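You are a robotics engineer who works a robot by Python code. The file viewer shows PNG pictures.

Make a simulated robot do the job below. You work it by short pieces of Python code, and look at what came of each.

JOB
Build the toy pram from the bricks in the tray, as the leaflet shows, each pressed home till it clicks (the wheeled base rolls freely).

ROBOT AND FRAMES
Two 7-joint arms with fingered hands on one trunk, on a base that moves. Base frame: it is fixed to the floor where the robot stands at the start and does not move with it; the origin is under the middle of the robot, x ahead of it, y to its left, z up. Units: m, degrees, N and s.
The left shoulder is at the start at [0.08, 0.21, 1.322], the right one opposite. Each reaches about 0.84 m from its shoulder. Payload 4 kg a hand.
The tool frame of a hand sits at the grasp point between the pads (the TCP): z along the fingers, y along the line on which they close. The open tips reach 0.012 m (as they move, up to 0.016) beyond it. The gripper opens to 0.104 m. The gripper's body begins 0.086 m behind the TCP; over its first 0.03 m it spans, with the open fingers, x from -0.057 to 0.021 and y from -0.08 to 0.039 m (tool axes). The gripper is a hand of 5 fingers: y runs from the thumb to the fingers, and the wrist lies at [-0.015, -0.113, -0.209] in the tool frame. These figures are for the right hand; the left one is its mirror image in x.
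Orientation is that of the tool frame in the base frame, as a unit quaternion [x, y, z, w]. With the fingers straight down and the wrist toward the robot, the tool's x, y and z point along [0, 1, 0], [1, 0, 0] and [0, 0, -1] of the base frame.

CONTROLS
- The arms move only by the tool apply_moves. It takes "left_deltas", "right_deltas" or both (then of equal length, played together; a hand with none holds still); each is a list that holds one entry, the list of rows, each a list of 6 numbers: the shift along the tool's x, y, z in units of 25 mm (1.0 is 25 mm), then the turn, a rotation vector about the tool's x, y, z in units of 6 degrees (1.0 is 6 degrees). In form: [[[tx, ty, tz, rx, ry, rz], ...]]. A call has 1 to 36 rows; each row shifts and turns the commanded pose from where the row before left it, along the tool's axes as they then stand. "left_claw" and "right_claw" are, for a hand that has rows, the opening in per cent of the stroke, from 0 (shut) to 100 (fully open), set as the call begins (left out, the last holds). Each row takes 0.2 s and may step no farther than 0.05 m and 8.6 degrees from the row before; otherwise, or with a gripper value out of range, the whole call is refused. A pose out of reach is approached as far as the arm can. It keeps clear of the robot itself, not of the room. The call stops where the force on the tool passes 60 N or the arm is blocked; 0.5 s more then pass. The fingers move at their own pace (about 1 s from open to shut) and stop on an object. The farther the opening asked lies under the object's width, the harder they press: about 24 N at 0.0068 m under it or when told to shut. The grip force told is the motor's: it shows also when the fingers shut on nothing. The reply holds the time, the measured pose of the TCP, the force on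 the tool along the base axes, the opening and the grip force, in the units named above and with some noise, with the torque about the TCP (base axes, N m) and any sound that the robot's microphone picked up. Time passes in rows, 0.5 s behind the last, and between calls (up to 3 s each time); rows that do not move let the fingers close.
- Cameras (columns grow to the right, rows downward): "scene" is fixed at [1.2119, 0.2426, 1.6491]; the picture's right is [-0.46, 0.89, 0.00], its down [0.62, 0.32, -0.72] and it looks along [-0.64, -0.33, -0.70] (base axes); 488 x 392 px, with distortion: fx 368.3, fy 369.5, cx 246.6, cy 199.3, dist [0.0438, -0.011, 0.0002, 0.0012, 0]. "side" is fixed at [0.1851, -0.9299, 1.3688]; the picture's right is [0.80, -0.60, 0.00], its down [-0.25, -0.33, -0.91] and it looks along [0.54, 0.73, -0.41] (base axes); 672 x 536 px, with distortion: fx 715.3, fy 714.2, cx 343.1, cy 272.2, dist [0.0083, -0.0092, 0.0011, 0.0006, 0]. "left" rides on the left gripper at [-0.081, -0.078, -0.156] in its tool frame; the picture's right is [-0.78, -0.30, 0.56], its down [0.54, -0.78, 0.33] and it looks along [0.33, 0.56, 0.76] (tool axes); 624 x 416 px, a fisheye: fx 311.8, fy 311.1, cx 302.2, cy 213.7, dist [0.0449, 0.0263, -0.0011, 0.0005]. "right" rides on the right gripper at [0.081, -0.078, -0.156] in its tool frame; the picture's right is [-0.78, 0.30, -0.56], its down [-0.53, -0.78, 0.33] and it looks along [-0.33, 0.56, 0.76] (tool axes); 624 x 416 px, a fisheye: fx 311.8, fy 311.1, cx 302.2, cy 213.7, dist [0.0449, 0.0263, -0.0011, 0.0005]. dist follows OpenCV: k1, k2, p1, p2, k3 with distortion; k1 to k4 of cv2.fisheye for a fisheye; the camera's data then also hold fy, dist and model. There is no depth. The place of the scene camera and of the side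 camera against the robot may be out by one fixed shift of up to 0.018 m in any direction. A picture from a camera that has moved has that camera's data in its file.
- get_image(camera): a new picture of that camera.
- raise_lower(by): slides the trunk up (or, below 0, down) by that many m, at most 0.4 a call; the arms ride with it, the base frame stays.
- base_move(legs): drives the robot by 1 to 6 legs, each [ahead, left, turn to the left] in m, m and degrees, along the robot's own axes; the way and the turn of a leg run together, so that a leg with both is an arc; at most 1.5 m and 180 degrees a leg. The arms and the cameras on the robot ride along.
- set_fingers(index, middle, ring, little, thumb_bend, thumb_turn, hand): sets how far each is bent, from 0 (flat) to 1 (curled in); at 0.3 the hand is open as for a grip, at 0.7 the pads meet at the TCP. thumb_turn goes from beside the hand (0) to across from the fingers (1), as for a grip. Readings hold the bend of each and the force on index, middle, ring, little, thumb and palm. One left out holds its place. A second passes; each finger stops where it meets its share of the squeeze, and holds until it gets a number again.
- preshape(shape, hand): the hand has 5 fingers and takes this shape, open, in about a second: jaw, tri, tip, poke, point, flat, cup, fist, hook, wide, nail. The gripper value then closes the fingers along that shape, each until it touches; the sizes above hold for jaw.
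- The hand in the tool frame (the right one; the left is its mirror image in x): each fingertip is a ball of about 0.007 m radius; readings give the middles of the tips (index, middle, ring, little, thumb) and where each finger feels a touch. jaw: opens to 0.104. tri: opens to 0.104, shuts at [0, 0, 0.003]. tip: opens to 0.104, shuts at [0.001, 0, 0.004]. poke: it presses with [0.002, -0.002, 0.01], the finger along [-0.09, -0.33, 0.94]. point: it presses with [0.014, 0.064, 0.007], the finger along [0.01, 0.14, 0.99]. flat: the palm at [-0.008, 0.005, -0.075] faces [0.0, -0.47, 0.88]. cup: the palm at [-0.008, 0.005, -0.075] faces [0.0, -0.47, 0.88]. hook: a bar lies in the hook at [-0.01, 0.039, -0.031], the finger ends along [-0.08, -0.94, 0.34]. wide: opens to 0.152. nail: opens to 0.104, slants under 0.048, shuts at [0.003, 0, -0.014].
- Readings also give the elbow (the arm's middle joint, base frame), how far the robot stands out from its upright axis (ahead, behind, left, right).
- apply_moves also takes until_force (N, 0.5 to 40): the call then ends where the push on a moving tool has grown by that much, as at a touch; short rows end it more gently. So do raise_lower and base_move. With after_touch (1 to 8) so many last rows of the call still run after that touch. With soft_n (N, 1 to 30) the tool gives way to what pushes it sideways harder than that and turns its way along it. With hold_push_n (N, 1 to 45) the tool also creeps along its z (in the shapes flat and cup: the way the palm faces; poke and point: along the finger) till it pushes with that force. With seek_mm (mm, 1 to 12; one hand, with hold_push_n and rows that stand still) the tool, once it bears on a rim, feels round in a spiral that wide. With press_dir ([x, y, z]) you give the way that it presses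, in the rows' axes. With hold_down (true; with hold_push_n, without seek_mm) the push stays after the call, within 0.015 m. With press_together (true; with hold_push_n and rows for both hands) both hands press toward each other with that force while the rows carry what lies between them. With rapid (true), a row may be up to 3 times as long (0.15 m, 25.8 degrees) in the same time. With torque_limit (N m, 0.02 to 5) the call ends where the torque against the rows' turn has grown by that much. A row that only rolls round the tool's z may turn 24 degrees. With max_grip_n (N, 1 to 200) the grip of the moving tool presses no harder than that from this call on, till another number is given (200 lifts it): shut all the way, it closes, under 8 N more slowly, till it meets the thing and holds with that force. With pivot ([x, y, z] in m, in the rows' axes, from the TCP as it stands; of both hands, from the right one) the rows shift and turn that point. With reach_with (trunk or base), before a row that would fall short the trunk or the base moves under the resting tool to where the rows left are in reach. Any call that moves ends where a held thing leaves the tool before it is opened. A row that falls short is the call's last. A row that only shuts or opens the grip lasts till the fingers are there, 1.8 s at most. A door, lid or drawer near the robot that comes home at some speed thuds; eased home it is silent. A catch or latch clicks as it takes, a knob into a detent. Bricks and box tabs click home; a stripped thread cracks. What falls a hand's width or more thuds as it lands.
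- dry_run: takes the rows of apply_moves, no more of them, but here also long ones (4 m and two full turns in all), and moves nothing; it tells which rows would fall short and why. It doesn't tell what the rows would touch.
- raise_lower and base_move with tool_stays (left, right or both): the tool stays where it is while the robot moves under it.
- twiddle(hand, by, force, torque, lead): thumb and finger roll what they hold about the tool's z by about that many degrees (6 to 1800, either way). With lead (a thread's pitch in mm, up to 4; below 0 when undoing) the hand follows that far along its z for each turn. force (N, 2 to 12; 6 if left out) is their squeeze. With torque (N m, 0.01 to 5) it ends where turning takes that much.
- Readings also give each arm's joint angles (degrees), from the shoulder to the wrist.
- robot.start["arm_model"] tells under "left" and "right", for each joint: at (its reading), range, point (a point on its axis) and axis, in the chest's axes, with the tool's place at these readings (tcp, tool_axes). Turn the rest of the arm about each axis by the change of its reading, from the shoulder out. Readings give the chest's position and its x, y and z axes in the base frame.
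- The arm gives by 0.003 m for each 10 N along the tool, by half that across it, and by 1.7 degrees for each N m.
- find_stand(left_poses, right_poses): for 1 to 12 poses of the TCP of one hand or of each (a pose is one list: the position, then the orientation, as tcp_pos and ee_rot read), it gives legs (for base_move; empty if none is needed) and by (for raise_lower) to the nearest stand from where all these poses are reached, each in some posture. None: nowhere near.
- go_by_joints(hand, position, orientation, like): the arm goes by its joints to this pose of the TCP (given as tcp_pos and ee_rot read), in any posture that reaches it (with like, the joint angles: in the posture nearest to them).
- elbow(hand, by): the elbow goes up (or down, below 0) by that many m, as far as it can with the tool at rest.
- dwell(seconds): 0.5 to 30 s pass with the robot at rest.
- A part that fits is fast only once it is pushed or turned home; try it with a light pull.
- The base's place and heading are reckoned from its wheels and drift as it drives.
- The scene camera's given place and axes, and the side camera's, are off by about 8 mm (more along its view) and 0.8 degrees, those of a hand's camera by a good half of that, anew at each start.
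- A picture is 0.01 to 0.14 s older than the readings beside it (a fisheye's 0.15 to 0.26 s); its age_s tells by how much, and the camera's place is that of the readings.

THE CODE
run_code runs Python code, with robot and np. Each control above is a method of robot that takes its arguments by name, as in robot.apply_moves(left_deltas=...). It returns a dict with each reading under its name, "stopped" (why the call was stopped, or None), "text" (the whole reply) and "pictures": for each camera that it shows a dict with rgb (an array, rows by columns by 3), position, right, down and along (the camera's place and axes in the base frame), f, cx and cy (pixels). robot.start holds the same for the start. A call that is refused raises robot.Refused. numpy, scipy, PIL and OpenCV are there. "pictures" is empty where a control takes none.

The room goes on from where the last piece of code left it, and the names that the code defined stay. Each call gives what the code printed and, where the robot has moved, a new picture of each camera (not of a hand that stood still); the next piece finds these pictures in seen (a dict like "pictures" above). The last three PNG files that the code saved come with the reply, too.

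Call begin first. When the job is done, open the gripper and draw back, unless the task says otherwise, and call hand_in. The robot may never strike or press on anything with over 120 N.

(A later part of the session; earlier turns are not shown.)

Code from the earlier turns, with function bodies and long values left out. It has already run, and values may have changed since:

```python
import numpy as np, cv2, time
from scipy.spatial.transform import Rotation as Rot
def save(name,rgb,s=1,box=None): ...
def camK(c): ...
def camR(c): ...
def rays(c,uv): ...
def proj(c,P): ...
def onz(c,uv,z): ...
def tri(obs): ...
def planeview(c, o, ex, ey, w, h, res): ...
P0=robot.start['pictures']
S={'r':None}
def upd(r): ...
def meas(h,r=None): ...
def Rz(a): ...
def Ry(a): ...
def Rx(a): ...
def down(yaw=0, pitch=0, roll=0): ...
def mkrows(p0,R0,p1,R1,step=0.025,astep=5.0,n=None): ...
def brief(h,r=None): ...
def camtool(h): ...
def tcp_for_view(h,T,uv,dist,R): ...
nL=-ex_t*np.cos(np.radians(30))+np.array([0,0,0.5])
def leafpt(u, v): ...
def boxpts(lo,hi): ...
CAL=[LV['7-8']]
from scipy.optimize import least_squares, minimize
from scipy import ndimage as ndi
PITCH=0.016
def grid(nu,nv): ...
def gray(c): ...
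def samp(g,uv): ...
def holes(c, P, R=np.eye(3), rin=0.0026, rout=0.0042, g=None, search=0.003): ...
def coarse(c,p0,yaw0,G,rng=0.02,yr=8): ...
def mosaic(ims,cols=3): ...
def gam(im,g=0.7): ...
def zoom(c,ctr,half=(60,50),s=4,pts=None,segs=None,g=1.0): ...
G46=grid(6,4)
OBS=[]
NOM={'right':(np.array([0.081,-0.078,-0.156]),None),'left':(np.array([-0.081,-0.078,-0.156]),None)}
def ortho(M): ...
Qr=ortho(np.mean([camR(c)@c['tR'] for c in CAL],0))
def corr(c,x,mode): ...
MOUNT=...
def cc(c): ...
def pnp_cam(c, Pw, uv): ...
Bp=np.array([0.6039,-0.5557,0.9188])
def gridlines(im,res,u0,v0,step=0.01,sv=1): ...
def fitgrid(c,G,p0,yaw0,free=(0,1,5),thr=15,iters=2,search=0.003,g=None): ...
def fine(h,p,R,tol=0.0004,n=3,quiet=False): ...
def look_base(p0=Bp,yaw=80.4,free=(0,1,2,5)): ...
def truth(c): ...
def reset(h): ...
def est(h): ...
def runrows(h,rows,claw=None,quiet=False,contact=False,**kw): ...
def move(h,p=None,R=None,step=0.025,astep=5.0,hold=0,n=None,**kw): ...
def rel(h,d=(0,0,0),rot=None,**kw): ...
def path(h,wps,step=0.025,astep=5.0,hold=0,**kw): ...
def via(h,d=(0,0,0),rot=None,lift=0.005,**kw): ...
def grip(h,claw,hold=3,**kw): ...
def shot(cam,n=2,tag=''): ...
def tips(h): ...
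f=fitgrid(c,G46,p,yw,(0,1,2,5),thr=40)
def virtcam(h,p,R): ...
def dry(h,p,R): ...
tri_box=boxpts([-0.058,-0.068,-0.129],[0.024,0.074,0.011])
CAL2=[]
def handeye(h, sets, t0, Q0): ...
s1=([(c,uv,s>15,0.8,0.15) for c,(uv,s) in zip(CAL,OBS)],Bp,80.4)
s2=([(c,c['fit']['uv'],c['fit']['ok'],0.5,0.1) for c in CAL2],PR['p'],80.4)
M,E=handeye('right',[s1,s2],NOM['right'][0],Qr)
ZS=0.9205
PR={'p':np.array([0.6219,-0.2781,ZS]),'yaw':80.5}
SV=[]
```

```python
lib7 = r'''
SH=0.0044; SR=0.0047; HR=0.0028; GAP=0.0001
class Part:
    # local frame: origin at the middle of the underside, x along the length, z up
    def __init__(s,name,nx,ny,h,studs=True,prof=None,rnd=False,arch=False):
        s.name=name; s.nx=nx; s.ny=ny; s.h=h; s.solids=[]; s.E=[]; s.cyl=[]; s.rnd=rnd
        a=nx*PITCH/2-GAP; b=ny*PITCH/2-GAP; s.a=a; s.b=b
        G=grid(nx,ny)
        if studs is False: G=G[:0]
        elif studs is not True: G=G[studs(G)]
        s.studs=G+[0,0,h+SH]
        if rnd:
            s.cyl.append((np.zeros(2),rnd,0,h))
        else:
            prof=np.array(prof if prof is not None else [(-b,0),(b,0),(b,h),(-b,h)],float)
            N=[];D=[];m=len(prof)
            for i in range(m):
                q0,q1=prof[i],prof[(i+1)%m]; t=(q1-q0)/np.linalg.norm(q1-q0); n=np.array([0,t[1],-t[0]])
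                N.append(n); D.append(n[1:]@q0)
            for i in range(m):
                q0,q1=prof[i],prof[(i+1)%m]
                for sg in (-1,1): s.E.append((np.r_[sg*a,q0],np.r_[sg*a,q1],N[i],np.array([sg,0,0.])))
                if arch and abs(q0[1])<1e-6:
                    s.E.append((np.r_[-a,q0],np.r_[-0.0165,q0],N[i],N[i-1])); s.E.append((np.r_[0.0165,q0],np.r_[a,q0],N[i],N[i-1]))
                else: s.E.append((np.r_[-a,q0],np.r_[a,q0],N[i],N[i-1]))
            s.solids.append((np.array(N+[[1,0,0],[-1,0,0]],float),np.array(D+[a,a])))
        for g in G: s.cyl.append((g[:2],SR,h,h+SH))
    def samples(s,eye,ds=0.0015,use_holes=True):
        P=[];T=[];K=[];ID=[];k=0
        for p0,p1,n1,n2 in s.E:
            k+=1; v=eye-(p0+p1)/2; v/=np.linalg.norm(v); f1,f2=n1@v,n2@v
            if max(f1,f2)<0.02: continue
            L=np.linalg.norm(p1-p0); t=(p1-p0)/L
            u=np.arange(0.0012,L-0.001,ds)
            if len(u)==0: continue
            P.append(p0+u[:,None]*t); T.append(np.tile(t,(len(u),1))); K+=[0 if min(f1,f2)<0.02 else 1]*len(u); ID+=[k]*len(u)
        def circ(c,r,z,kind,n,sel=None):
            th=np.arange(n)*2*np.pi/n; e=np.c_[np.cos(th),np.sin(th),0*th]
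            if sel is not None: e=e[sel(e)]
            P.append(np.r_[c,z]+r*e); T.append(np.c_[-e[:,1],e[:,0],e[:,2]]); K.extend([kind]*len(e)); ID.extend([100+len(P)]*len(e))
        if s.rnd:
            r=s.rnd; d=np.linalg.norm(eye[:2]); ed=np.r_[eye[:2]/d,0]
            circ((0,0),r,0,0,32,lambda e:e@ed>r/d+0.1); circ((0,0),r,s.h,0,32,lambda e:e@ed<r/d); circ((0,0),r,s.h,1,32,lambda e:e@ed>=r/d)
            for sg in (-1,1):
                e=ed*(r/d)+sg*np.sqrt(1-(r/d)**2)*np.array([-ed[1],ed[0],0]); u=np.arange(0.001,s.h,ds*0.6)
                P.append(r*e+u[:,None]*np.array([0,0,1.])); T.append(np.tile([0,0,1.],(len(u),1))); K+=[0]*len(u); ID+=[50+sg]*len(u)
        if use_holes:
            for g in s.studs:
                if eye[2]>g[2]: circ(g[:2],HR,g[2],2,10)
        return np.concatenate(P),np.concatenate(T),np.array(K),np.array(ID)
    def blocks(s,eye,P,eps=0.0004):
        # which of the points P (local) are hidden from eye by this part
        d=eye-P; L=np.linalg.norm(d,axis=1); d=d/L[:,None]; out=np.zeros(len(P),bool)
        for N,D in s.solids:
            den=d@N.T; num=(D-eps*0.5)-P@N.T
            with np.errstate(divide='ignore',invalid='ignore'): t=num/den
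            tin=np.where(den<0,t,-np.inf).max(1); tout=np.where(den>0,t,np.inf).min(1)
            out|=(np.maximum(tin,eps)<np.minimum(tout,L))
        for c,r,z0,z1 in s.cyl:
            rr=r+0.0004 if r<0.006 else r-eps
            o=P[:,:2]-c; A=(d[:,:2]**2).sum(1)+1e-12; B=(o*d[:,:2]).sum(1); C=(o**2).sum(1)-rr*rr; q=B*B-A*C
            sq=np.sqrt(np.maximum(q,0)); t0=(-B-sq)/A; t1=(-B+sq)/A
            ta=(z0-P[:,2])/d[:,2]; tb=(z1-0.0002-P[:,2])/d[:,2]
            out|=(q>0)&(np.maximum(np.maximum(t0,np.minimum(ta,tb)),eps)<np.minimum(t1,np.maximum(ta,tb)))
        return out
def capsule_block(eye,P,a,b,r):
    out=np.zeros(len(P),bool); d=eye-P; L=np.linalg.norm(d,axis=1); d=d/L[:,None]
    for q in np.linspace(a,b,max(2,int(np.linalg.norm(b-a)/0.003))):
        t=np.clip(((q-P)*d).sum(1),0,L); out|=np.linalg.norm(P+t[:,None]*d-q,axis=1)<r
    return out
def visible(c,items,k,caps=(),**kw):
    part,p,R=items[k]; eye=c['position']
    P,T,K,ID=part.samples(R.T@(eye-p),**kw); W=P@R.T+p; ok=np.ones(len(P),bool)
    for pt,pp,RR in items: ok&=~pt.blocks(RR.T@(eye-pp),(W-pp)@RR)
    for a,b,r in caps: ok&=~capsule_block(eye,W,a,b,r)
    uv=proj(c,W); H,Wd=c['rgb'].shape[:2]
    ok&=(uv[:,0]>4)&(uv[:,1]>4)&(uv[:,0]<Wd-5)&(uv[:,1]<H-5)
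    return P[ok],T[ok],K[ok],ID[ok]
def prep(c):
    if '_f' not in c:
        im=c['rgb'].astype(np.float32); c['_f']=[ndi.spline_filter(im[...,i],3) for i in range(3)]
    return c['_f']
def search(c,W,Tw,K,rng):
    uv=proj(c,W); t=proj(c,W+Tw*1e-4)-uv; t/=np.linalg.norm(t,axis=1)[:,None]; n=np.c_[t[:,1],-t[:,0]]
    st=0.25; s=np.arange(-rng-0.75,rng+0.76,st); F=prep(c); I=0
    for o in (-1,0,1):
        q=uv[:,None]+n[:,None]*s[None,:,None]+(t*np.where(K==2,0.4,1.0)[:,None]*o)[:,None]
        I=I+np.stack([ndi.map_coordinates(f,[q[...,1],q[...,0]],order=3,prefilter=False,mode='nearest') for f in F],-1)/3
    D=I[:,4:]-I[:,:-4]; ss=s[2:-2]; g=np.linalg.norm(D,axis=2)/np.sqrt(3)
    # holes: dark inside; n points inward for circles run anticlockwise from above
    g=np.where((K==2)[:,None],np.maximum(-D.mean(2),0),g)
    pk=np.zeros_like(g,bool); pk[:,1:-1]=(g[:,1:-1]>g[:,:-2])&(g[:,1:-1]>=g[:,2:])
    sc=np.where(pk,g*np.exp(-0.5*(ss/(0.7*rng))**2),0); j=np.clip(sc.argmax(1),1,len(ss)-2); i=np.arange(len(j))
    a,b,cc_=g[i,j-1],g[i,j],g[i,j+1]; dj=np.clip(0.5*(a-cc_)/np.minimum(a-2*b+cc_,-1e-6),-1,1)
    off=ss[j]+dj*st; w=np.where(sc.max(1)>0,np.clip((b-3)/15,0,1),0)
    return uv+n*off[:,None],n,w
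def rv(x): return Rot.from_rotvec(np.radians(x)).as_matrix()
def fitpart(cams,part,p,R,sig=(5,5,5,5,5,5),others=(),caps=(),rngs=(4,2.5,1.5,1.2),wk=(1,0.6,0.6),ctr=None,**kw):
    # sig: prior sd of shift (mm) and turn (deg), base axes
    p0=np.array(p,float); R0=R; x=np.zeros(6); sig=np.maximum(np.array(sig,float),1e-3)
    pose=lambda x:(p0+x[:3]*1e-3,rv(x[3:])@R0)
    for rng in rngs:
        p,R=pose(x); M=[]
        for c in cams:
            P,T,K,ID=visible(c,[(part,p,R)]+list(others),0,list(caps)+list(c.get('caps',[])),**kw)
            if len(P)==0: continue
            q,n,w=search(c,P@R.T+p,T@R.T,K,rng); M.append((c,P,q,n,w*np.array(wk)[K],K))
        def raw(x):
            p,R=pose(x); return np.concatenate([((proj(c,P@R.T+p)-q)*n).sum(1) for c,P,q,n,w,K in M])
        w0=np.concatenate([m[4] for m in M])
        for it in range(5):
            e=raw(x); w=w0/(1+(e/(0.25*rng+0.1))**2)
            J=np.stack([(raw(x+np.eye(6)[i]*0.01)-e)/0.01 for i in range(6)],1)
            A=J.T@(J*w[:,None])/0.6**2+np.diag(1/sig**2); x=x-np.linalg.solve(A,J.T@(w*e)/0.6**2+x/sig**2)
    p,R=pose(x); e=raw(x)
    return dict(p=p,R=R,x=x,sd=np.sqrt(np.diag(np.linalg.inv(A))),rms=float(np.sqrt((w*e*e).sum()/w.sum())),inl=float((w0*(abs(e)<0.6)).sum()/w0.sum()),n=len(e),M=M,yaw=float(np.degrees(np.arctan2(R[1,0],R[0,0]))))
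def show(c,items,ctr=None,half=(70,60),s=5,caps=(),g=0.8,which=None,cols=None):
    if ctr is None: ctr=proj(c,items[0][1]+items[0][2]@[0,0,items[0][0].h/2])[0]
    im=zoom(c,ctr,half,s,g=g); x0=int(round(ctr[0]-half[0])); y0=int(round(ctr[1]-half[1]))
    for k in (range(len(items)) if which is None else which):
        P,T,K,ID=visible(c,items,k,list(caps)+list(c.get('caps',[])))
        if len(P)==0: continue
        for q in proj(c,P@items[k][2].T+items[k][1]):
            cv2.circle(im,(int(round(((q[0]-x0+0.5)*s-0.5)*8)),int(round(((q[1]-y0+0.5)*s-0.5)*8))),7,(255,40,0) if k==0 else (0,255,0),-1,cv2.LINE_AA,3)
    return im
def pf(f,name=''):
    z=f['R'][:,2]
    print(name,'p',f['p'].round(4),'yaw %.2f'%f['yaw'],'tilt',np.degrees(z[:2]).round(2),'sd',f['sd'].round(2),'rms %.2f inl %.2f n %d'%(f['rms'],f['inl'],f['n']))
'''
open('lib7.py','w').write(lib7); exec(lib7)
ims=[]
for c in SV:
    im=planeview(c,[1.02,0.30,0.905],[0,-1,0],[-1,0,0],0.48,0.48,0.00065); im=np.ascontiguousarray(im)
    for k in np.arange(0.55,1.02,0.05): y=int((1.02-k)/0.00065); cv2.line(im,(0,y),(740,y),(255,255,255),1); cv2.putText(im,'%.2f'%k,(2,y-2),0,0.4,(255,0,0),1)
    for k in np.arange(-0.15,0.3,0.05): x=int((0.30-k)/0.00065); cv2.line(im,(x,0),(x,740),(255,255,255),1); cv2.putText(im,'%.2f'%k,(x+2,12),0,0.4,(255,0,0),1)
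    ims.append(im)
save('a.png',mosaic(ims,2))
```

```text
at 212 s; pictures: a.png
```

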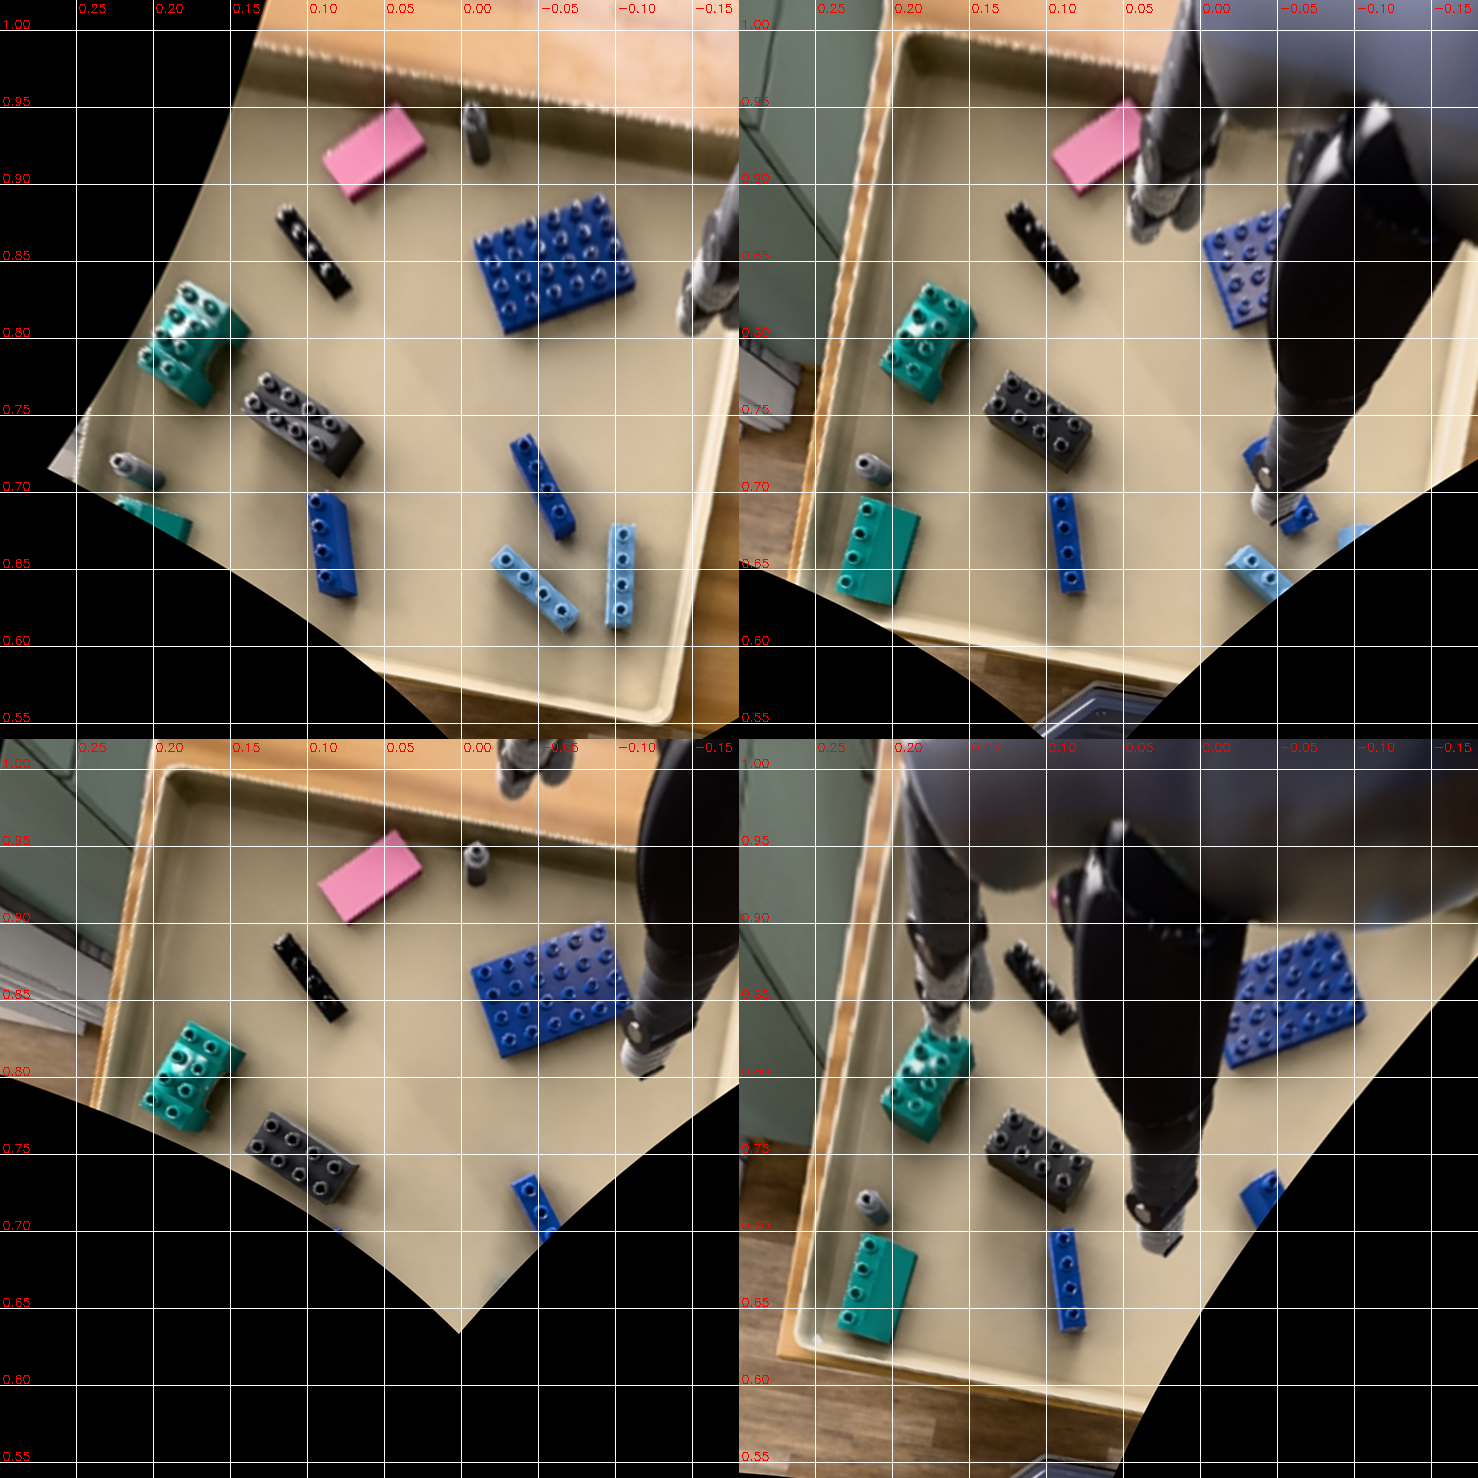

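```python
BH=0.0192; PH=0.0064
b2=PITCH-GAP
PARTS={'base':Part('base',6,4,0.0096),'grey':Part('grey',4,2,BH),'plate':Part('plate',6,4,PH),'pink':Part('pink',4,2,PH,studs=False),
 'black':Part('black',4,1,PH),'arch':Part('arch',4,2,BH,arch=True),
 'slope':Part('slope',4,2,BH,studs=lambda G:G[:,1]>0,prof=[(-b2,0),(b2,0),(b2,BH),(0,BH),(-b2,0.0034)]),
 'b14':Part('b14',4,1,BH),'round':Part('round',1,1,BH,rnd=0.0078)}
TR={'grey':['grey',0.745,0.106,57.4,[0,1,2,3]],'plate':['plate',0.862,-0.059,-73,[0,2]],'pink':['pink',0.938,0.058,-54,[0,2]],'black':['black',0.872,0.098,36,[0,1,2]],
 'arch':['arch',0.798,0.18,-28,[0,1,2]],'slope':['slope',0.663,0.213,-14,[1,3]],'blueA':['b14',0.668,0.088,6,[0,1,3]],'blueB':['b14',0.706,-0.051,26,[0]],
 'lightA':['b14',0.638,-0.047,48,[0]],'lightB':['b14',0.647,-0.104,-2,[0]],'roundA':['round',0.712,0.21,0,[0,1,3]],'roundB':['round',0.937,-0.01,0,[0,2]]}
ims=[];TP={}
for k,(pn,x,y,yw,vs) in TR.items():
    cams=[SV[i] for i in vs]
    f=fitpart(cams,PARTS[pn],[x,y,0.888],Rz(yw),sig=(8,8,3,0,0,8 if pn!='round' else 0),rngs=(6,4,3,2,1.5)); pf(f,k); TP[k]=f
    ims.append(show(cams[-1],[(PARTS[pn],f['p'],f['R'])],half=(60,50),s=3))
save('a.png',mosaic(ims,4))
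```

```text
grey p [0.7481 0.1058 0.8882] yaw 56.17 tilt [0. 0.] sd [0.05 0.05 0.12 0.   0.   0.11] rms 0.49 inl 0.56 n 1198
plate p [ 0.8625 -0.0608  0.8875] yaw -70.16 tilt [0. 0.] sd [0.09 0.06 0.16 0.   0.   0.09] rms 0.42 inl 0.63 n 1096
pink p [0.9397 0.0626 0.8864] yaw -54.72 tilt [-0. -0.] sd [0.22 0.12 0.25 0.   0.   0.22] rms 0.27 inl 0.87 n 390
black p [0.8722 0.1055 0.8847] yaw 37.16 tilt [0. 0.] sd [0.2  0.12 0.27 0.   0.   0.16] rms 0.48 inl 0.50 n 558
arch p [0.8015 0.1797 0.8867] yaw -30.59 tilt [ 0. -0.] sd [0.09 0.11 0.17 0.   0.   0.15] rms 0.35 inl 0.80 n 792
slope p [0.6633 0.2119 0.889 ] yaw -16.09 tilt [-0. -0.] sd [0.12 0.18 0.39 0.   0.   0.15] rms 0.45 inl 0.61 n 548
blueA p [0.6674 0.0868 0.8903] yaw 7.52 tilt [-0.  0.] sd [0.07 0.04 0.14 0.   0.   0.11] rms 0.40 inl 0.68 n 642
blueB p [ 0.7079 -0.052   0.8839] yaw 27.37 tilt [-0.  0.] sd [0.46 0.1  0.96 0.   0.   0.16] rms 0.24 inl 0.94 n 232
lightA p [ 0.6383 -0.0475  0.8893] yaw 47.28 tilt [-0.  0.] sd [0.2  0.1  0.8  0.   0.   0.15] rms 0.26 inl 0.92 n 232
lightB p [ 0.6466 -0.1034  0.8887] yaw -1.98 tilt [ 0. -0.] sd [0.23 0.1  0.83 0.   0.   0.15] rms 0.28 inl 0.83 n 232
roundA p [0.7171 0.2159 0.8881] yaw -0.00 tilt [-0. -0.] sd [0.17 0.23 0.4  0.   0.   0.  ] rms 0.34 inl 0.82 n 284
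roundB p [ 0.9422 -0.009   0.8888] yaw 0.00 tilt [ 0. -0.] sd [0.51 0.09 0.6  0.   0.   0.  ] rms 0.39 inl 0.64 n 186
at 212 s; pictures: a.png
```

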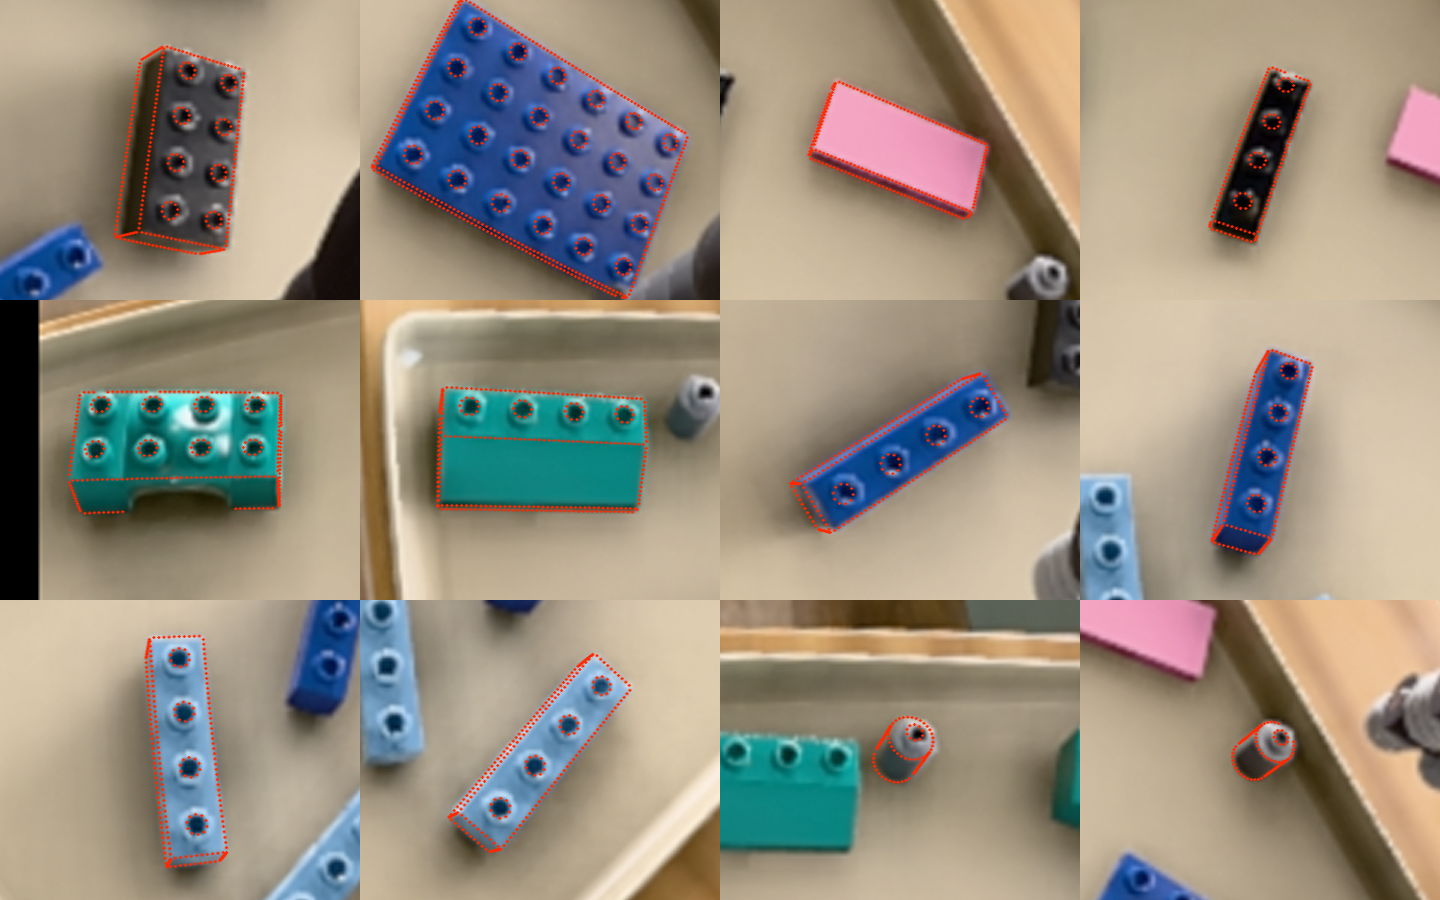

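```python
move('right',[0.775,0.01,0.96],down(-20),claw=45)
move('right',[0.775,0.01,0.908],down(-20),step=0.012)
for k in range(2): via('right',quiet=True)
print(est('right')[0],tips('right'))
c=shot('right'); 
save('a.png',zoom(c,(300,260),(90,90),5,pts=proj(c,c['tp']+c['tips']@c['tR'].T)))
p0=est('right')[0]
for k in range(9):
    r=rel('right',(0,0,-0.0015),hold=2,quiet=True)
    print(round(p0[2]-0.0015*(k+1),4),r['right_tcp_pos'][2],r.get('right_mean force'),r['right_finger forces'],np.array(r['right_fingertips'])[[0,1,4],2])
    if r['right_mean force'][2]>3: break
rel('right',(0,0,0.04),step=0.01)
```

```text
r p=[0.7747 0.0092 0.9607] yaw=-20.0 z=[-0.002 -0.004 -1.   ] F=[-0.7, -0.1, -0.6] M=[0.0, 0.02, 0.03] w=0.0462 g=0.1 ff=[0.1, 0.0, 0.0, 0.0, 0.0, 0.1] | right joints allow a turn about the tool's z of: [50.0, -110.0]
r p=[0.7745 0.0114 0.9083] yaw=-19.8 z=[-0.001  0.004 -1.   ] F=[0.2, -0.2, 0.3] M=[-0.01, 0.02, 0.0] w=0.0462 g=0.0 ff=[0.1, 0.0, 0.1, 0.1, 0.0, 0.1] | right joints allow a turn about the tool's z of: [40.0, -100.0]
[0.7746 0.0105 0.9083] [[ 0.8068  0.0088  0.9049]
 [ 0.8001 -0.0078  0.9037]
 [ 0.7601 -0.0111  0.9636]
 [ 0.7546 -0.0197  0.9707]
 [ 0.7459  0.0207  0.9062]]
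0.9068 0.9069 [0.43, 0.23, 0.02] [0.0, 0.0, 0.0, 0.0, 0.0, 0.0] [0.0037 0.0048 0.0025]
0.9053 0.904 [-0.24, 0.45, -0.29] [0.0, 0.0, 0.0, 0.0, 0.0, 0.0] [0.0037 0.0048 0.0025]
0.9038 0.9035 [0.19, 0.25, 0.02] [0.0, 0.0, 0.0, 0.0, 0.1, 0.1] [0.0037 0.0048 0.0025]
0.9023 0.9013 [0.03, 0.11, -0.03] [0.0, 0.1, 0.0, 0.1, 0.0, 0.0] [0.0037 0.0048 0.0025]
0.9008 0.9007 [-0.31, 0.33, 0.65] [0.0, 0.2, 0.0, 0.1, 0.4, 0.0] [0.0037 0.0048 0.0025]
0.8993 0.9006 [0.29, -0.06, 3.16] [0.0, 1.1, 0.0, 0.0, 2.4, 0.0] [0.0037 0.0048 0.0025]
r p=[0.7749 0.0097 0.9393] yaw=-20.0 z=[-0.001  0.004 -1.   ] F=[-0.5, 0.2, 1.6] M=[0.04, 0.01, 0.0] w=0.0466 g=0.1 ff=[0.1, 0.0, 0.0, 0.1, 0.0, 0.0] | right joints allow a turn about the tool's z of: [40.0, -110.0]
at 225 s; pictures: scene, right, side, a.png
```

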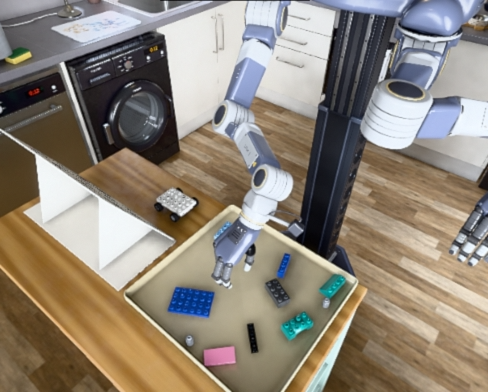

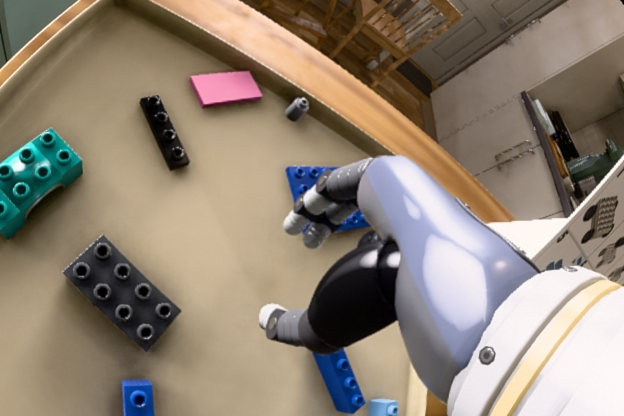

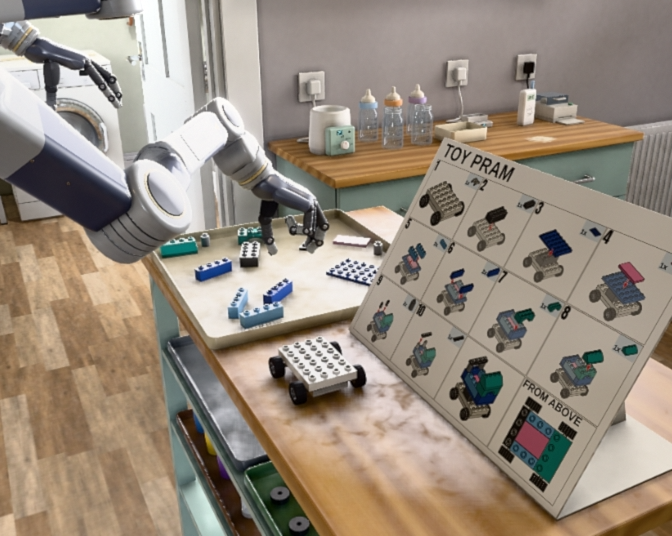

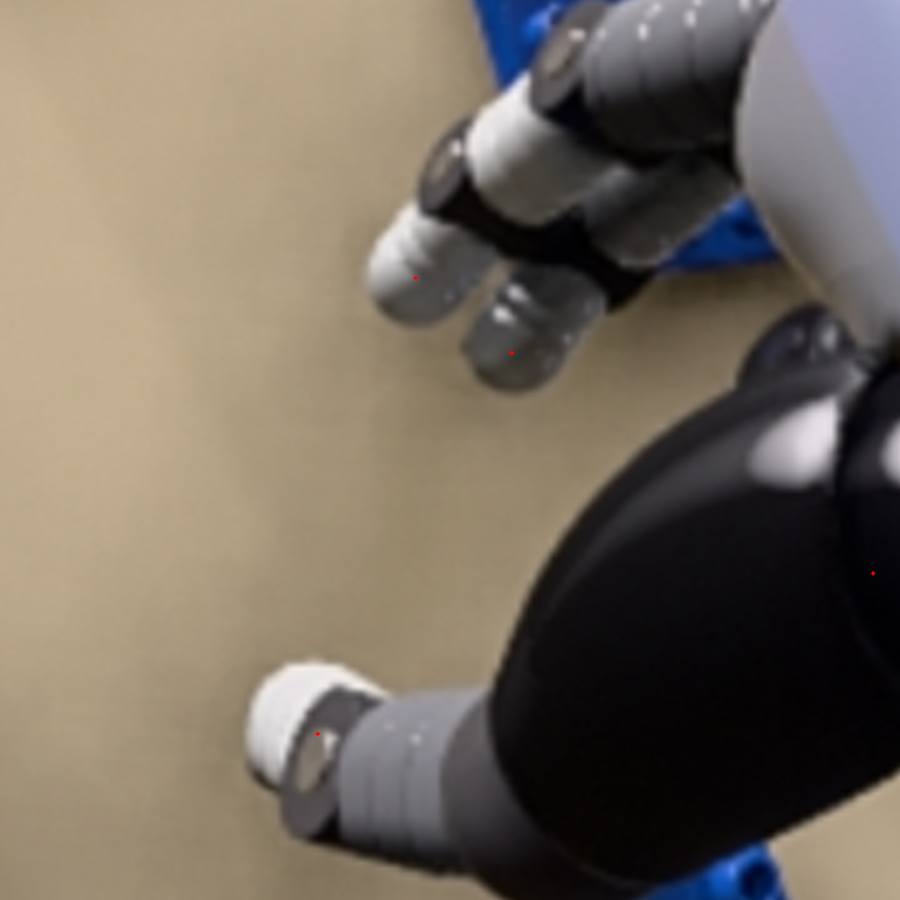

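```python
lib8 = r'''
ZF=0.8882; ZTOUCH=0.901
def handcaps(c):
    T=c['tips']; sx=1 if c['cam']=='right' else -1; out=[]
    for i in (0,1):
        t=T[i]
        if t[2]<-0.03: continue
        dip=t+[0,0.008,-0.012]; pip=np.array([t[0],0.55*t[1]+0.033,-0.032]); mcp=np.array([sx*(0.006-0.017*i),0.028,-0.08])
        out+=[(t,dip,0.0078),(dip,pip,0.009),(pip,mcp,0.0105)]
    t=T[4]; ip=t+[0,-0.008,-0.014]; mc=np.array([0,0.55*t[1]-0.026,-0.05]); b1=np.array([0,0.35*t[1]-0.027,-0.068]); b2=np.array([0,-0.028,-0.10])
    out+=[(t,ip,0.009),(ip,mc,0.0105),(b1,b2,0.0195)]
    return [(c['tp']+c['tR']@a,c['tp']+c['tR']@b,r) for a,b,r in out]
def hshot(h='right',n=2,tag=''):
    c=shot(h,n,tag); c['caps']=handcaps(c); return c
def capmask(c,caps,im,ctr,half,s):
    x0=int(round(ctr[0]-half[0])); y0=int(round(ctr[1]-half[1]))
    U,V=np.meshgrid(np.arange(2*half[0])+x0,np.arange(2*half[1])+y0)
    P=c['position']+rays(c,np.c_[U.ravel(),V.ravel()])*0.4; m=np.zeros(len(P),bool)
    for a,b,r in caps: m|=capsule_block(c['position'],P,a,b,r)
    m=cv2.resize(m.reshape(U.shape).astype(np.uint8),None,fx=s,fy=s,interpolation=cv2.INTER_NEAREST)
    cs,_=cv2.findContours(m,cv2.RETR_LIST,cv2.CHAIN_APPROX_NONE); cv2.drawContours(im,cs,-1,(0,255,255),1); return im
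def wrap(a,per=360): return (a+per/2)%per-per/2
def yawof(R): return float(np.degrees(np.arctan2(R[1,0],R[0,0])))
def toolyaw(R): return float(np.degrees(np.arctan2(R[1,1],R[0,1])))
def refit_tray(k,c,rngs=(5,3,2,1.5)):
    pn=TR[k][0]; f0=TP[k]
    f=fitpart([c],PARTS[pn],np.r_[f0['p'][:2],ZF],Rz(yawof(f0['R'])),sig=(5,5,0.4,0,0,5 if pn!='round' else 0),rngs=rngs); pf(f,k); TP[k]=f; return f
def tview(k,c,name='a.png',half=(100,90),s=5):
    f=TP[k]; it=[(PARTS[TR[k][0]],f['p'],f['R'])]; ctr=proj(c,f['p'])[0]
    save(name,capmask(c,c['caps'],show(c,it,ctr,half,s),ctr,half,s))
'''
open('lib8.py','w').write(lib8); exec(lib8)
f=TP['grey']; yw=f['yaw']-90
move('right',np.r_[f['p'][:2],0.95],down(yw),claw=50,step=0.02); via('right',quiet=True)
c=hshot(); f=refit_tray('grey',c); tview('grey',c)
```

```text
r p=[0.7479 0.1056 0.9517] yaw=-33.6 z=[ 0.  0. -1.] F=[-0.2, 0.0, 0.0] M=[0.0, 0.0, -0.03] w=0.0517 g=0.0 ff=[0.1, 0.1, 0.0, 0.0, 0.0, 0.1] | right joints allow a turn about the tool's z of: [10.0, -130.0]
grey p [0.7498 0.1048 0.8876] yaw 56.15 tilt [ 0. -0.] sd [0.07 0.17 0.29 0.   0.   0.16] rms 0.28 inl 0.83 n 266
at 228 s; pictures: scene, right, side, a.png
```

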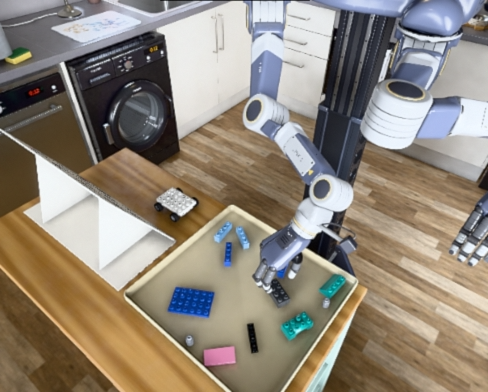

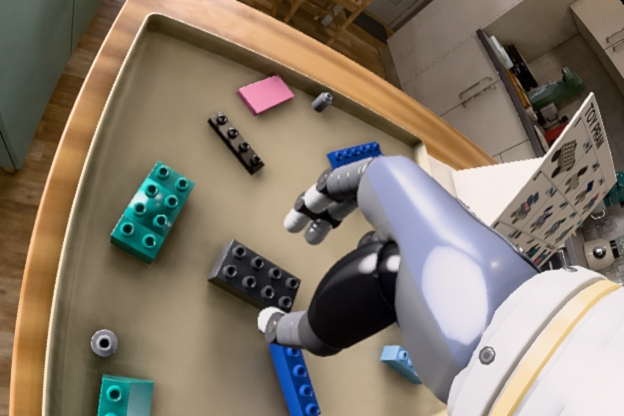

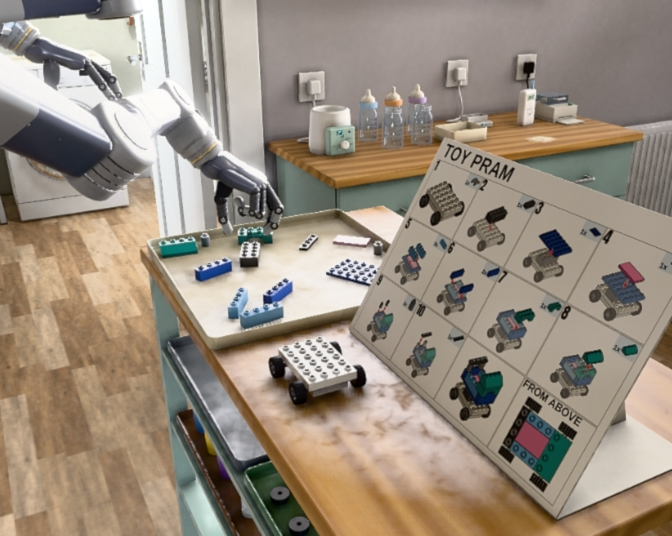

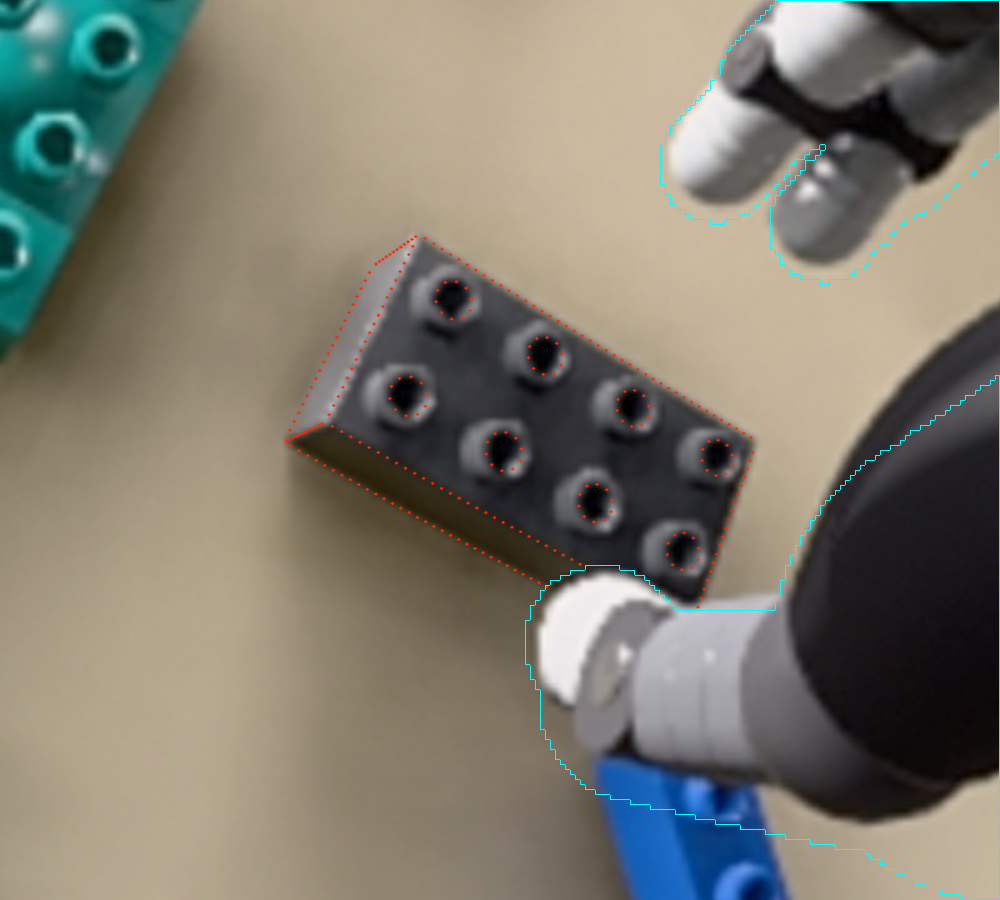

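```python
lib8=lib8.replace("b1=np.array([0,0.35*t[1]-0.027,-0.068]); b2=np.array([0,-0.028,-0.10])","b1=np.array([0,0.35*t[1]-0.022,-0.066]); b2=np.array([0,-0.016,-0.095])").replace("0.55*t[1]-0.026","0.55*t[1]-0.023")
open('lib8.py','w').write(lib8); exec(lib8)
f=TP['grey']; yw=f['yaw']-90
move('right',np.r_[f['p'][:2],0.92],down(yw),step=0.01,claw=44,until_force=3)
move('right',np.r_[f['p'][:2],ZTOUCH+0.0062],down(yw),step=0.004,until_force=3,hold=1)
c0=hshot(); f=refit_tray('grey',c0)
print('brick in tool',(c0['tR'].T@(f['p']-c0['tp'])*1e3).round(1), c0['tips'][[0,1,4]]*1e3)
grip('right',0,max_grip_n=6); grip('right',0,max_grip_n=30)
c1=hshot(); f=refit_tray('grey',c1,(3,2,1.5))
print('brick in tool',(c1['tR'].T@(f['p']-c1['tp'])*1e3).round(1), c1['tips'][[0,1,4]]*1e3)
tview('grey',c1)
```

```text
r p=[0.7496 0.1049 0.9179] yaw=-33.9 z=[ 0.004 -0.003 -1.   ] F=[-0.3, -0.4, -0.4] M=[-0.02, -0.02, -0.03] w=0.0462 g=0.1 ff=[0.1, 0.0, 0.0, 0.1, 0.0, 0.0] | right joints allow a turn about the tool's z of: [10.0, -120.0]
r p=[0.7488 0.1056 0.9055] yaw=-33.9 z=[ 0.002 -0.004 -1.   ] F=[0.4, 0.0, -0.1] M=[0.0, -0.02, 0.0] w=0.0462 g=0.0 ff=[0.0, 0.0, 0.0, 0.0, 0.0, 0.0] | right joints allow a turn about the tool's z of: [0.0, -120.0]
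grey p [0.7495 0.1035 0.8879] yaw 56.33 tilt [ 0. -0.] sd [0.1  0.19 0.3  0.   0.   0.18] rms 0.32 inl 0.74 n 225
brick in tool [-1.2  0.7 19. ] [[  9.1  30.    4.3]
 [ -8.7  30.    4.1]
 [ -0.5 -31.2   2.9]]
r p=[0.7491 0.1055 0.9059] yaw=-33.9 z=[ 0.004 -0.003 -1.   ] F=[0.3, -0.4, 0.7] M=[-0.03, 0.0, -0.01] w=0.0272 g=6.0 ff=[3.4, 2.4, 0.0, 0.1, 5.7, 0.1] | right joints allow a turn about the tool's z of: [0.0, -120.0]
r p=[0.7489 0.1055 0.9057] yaw=-33.9 z=[ 0.004 -0.003 -1.   ] F=[0.5, 0.3, -0.3] M=[0.01, 0.0, -0.01] w=0.0247 g=24.2 ff=[12.4, 10.6, 0.1, 0.0, 23.1, 0.1] | right joints allow a turn about the tool's z of: [0.0, -120.0]
grey p [0.7498 0.103  0.888 ] yaw 57.90 tilt [ 0. -0.] sd [0.11 0.2  0.32 0.   0.   0.2 ] rms 0.36 inl 0.75 n 176
brick in tool [-1.5  1.2 18.9] [[  9.8  20.2   3.7]
 [ -9.8  20.6   3.2]
 [  0.9 -21.2   3. ]]
at 235 s; pictures: scene, right, side, a.png
```

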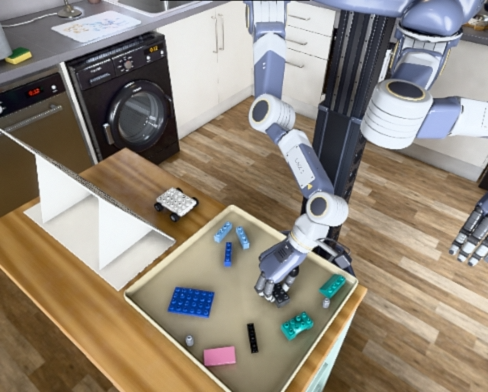

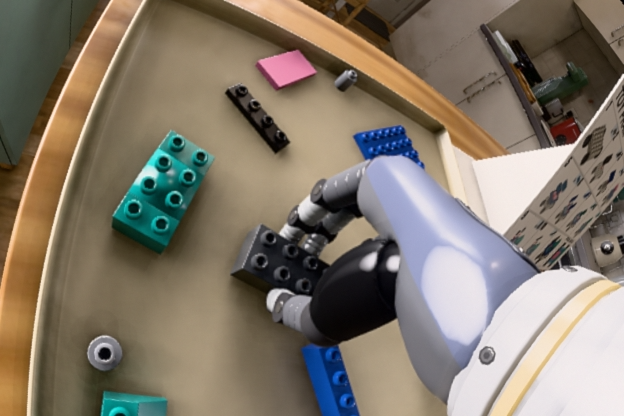

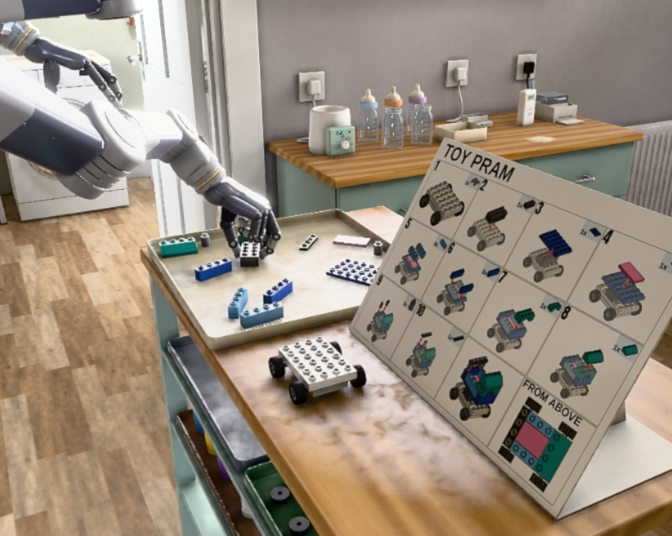

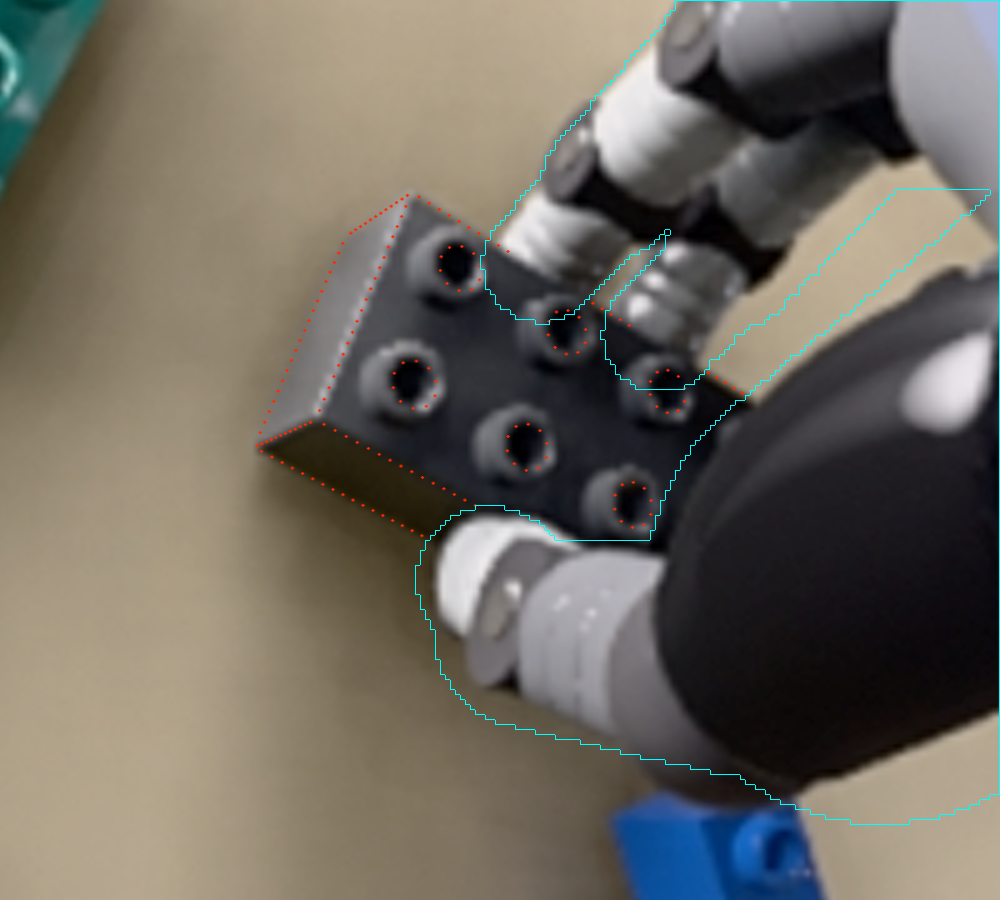

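```python
lib9 = r'''
HELD={}
def sethold(k,f,c):
    HELD.update(k=k,part=PARTS[TR[k][0]],t=c['tR'].T@(f['p']-c['tp']),Q=c['tR'].T@f['R'])
    print('held',k,'t',(HELD['t']*1e3).round(2),'long axis',HELD['Q'][:,0].round(4),'up',HELD['Q'][:,2].round(4))
def heldpose(c=None):
    p,R=(c['tp'],c['tR']) if c is not None else est('right')
    return p+R@HELD['t'],R@HELD['Q']
def tool_for(p,R):
    Rt=R@HELD['Q'].T; return np.array(p)-Rt@HELD['t'],Rt
'''
open('lib9.py','w').write(lib9); exec(lib9)
sethold('grey',f,c1)
rel('right',(0,0,0.012),step=0.004); rel('right',(0,0,0.04),step=0.012)
c=hshot(); p,R=heldpose(c)
f=fitpart([c],HELD['part'],p,R,sig=(2,2,0.7,3,3,3),rngs=(3,2,1.5,1.2)); pf(f); sethold('grey',f,c)
ctr=proj(c,f['p'])[0]; save('a.png',show(c,[(HELD['part'],f['p'],f['R'])],half=(80,70),s=6))
move('right',[0.70,-0.05,1.0],down(10),step=0.025)
move('right',[0.622,-0.278,0.98],down(80.5),step=0.025)
print(S['r']['right_elbow'],S['r']['right_joint angles'])
```

```text
held grey t [-1.46  1.17 18.93] long axis [ 0.9995 -0.0308 -0.0003] up [-0.0003  0.0006 -1.    ]
r p=[0.7498 0.105  0.9185] yaw=-33.9 z=[ 0.004 -0.003 -1.   ] F=[-0.5, 0.3, 0.6] M=[0.04, -0.01, -0.01] w=0.0247 g=24.2 ff=[12.3, 10.7, 0.0, 0.0, 22.9, 0.1] | right joints allow a turn about the tool's z of: [10.0, -120.0]
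r p=[0.7491 0.1041 0.9574] yaw=-33.9 z=[ 0.004 -0.003 -1.   ] F=[-0.1, -0.4, -0.1] M=[0.0, -0.01, 0.04] w=0.0247 g=23.8 ff=[12.3, 10.6, 0.0, 0.1, 23.0, 0.0] | right joints allow a turn about the tool's z of: [10.0, -130.0]
 p [0.7498 0.1027 0.9391] yaw 57.95 tilt [ 0.64 -0.36] sd [0.16 0.22 0.4  0.36 0.39 0.22] rms 0.21 inl 0.90 n 176
held grey t [-1.58  1.26 19.47] long axis [ 0.9995 -0.0321  0.0003] up [ 0.0008  0.0145 -0.9999]
r p=[ 0.6979 -0.0498  1.    ] yaw=10.2 z=[ 0.    -0.003 -1.   ] F=[-0.1, 0.2, -0.2] M=[-0.01, -0.01, 0.01] w=0.0246 g=23.8 ff=[12.6, 10.0, 0.0, 0.0, 22.6, 0.0] | right joints allow a turn about the tool's z of: [140.0, -140.0]
r p=[ 0.6226 -0.2782  0.9779] yaw=80.6 z=[-0.002 -0.002 -1.   ] F=[0.7, -0.4, -0.4] M=[0.02, -0.01, 0.01] w=0.0235 g=23.6 ff=[11.8, 9.5, 0.0, 0.0, 21.2, 0.0] | right joints allow a turn about the tool's z of: [160.0, -110.0]
[0.3328, -0.3707, 1.0935] [44.8, 43.4, -48.2, 75.5, 69.5, -100.1, -78.2]
at 244 s; pictures: scene, right, side, a.png
```

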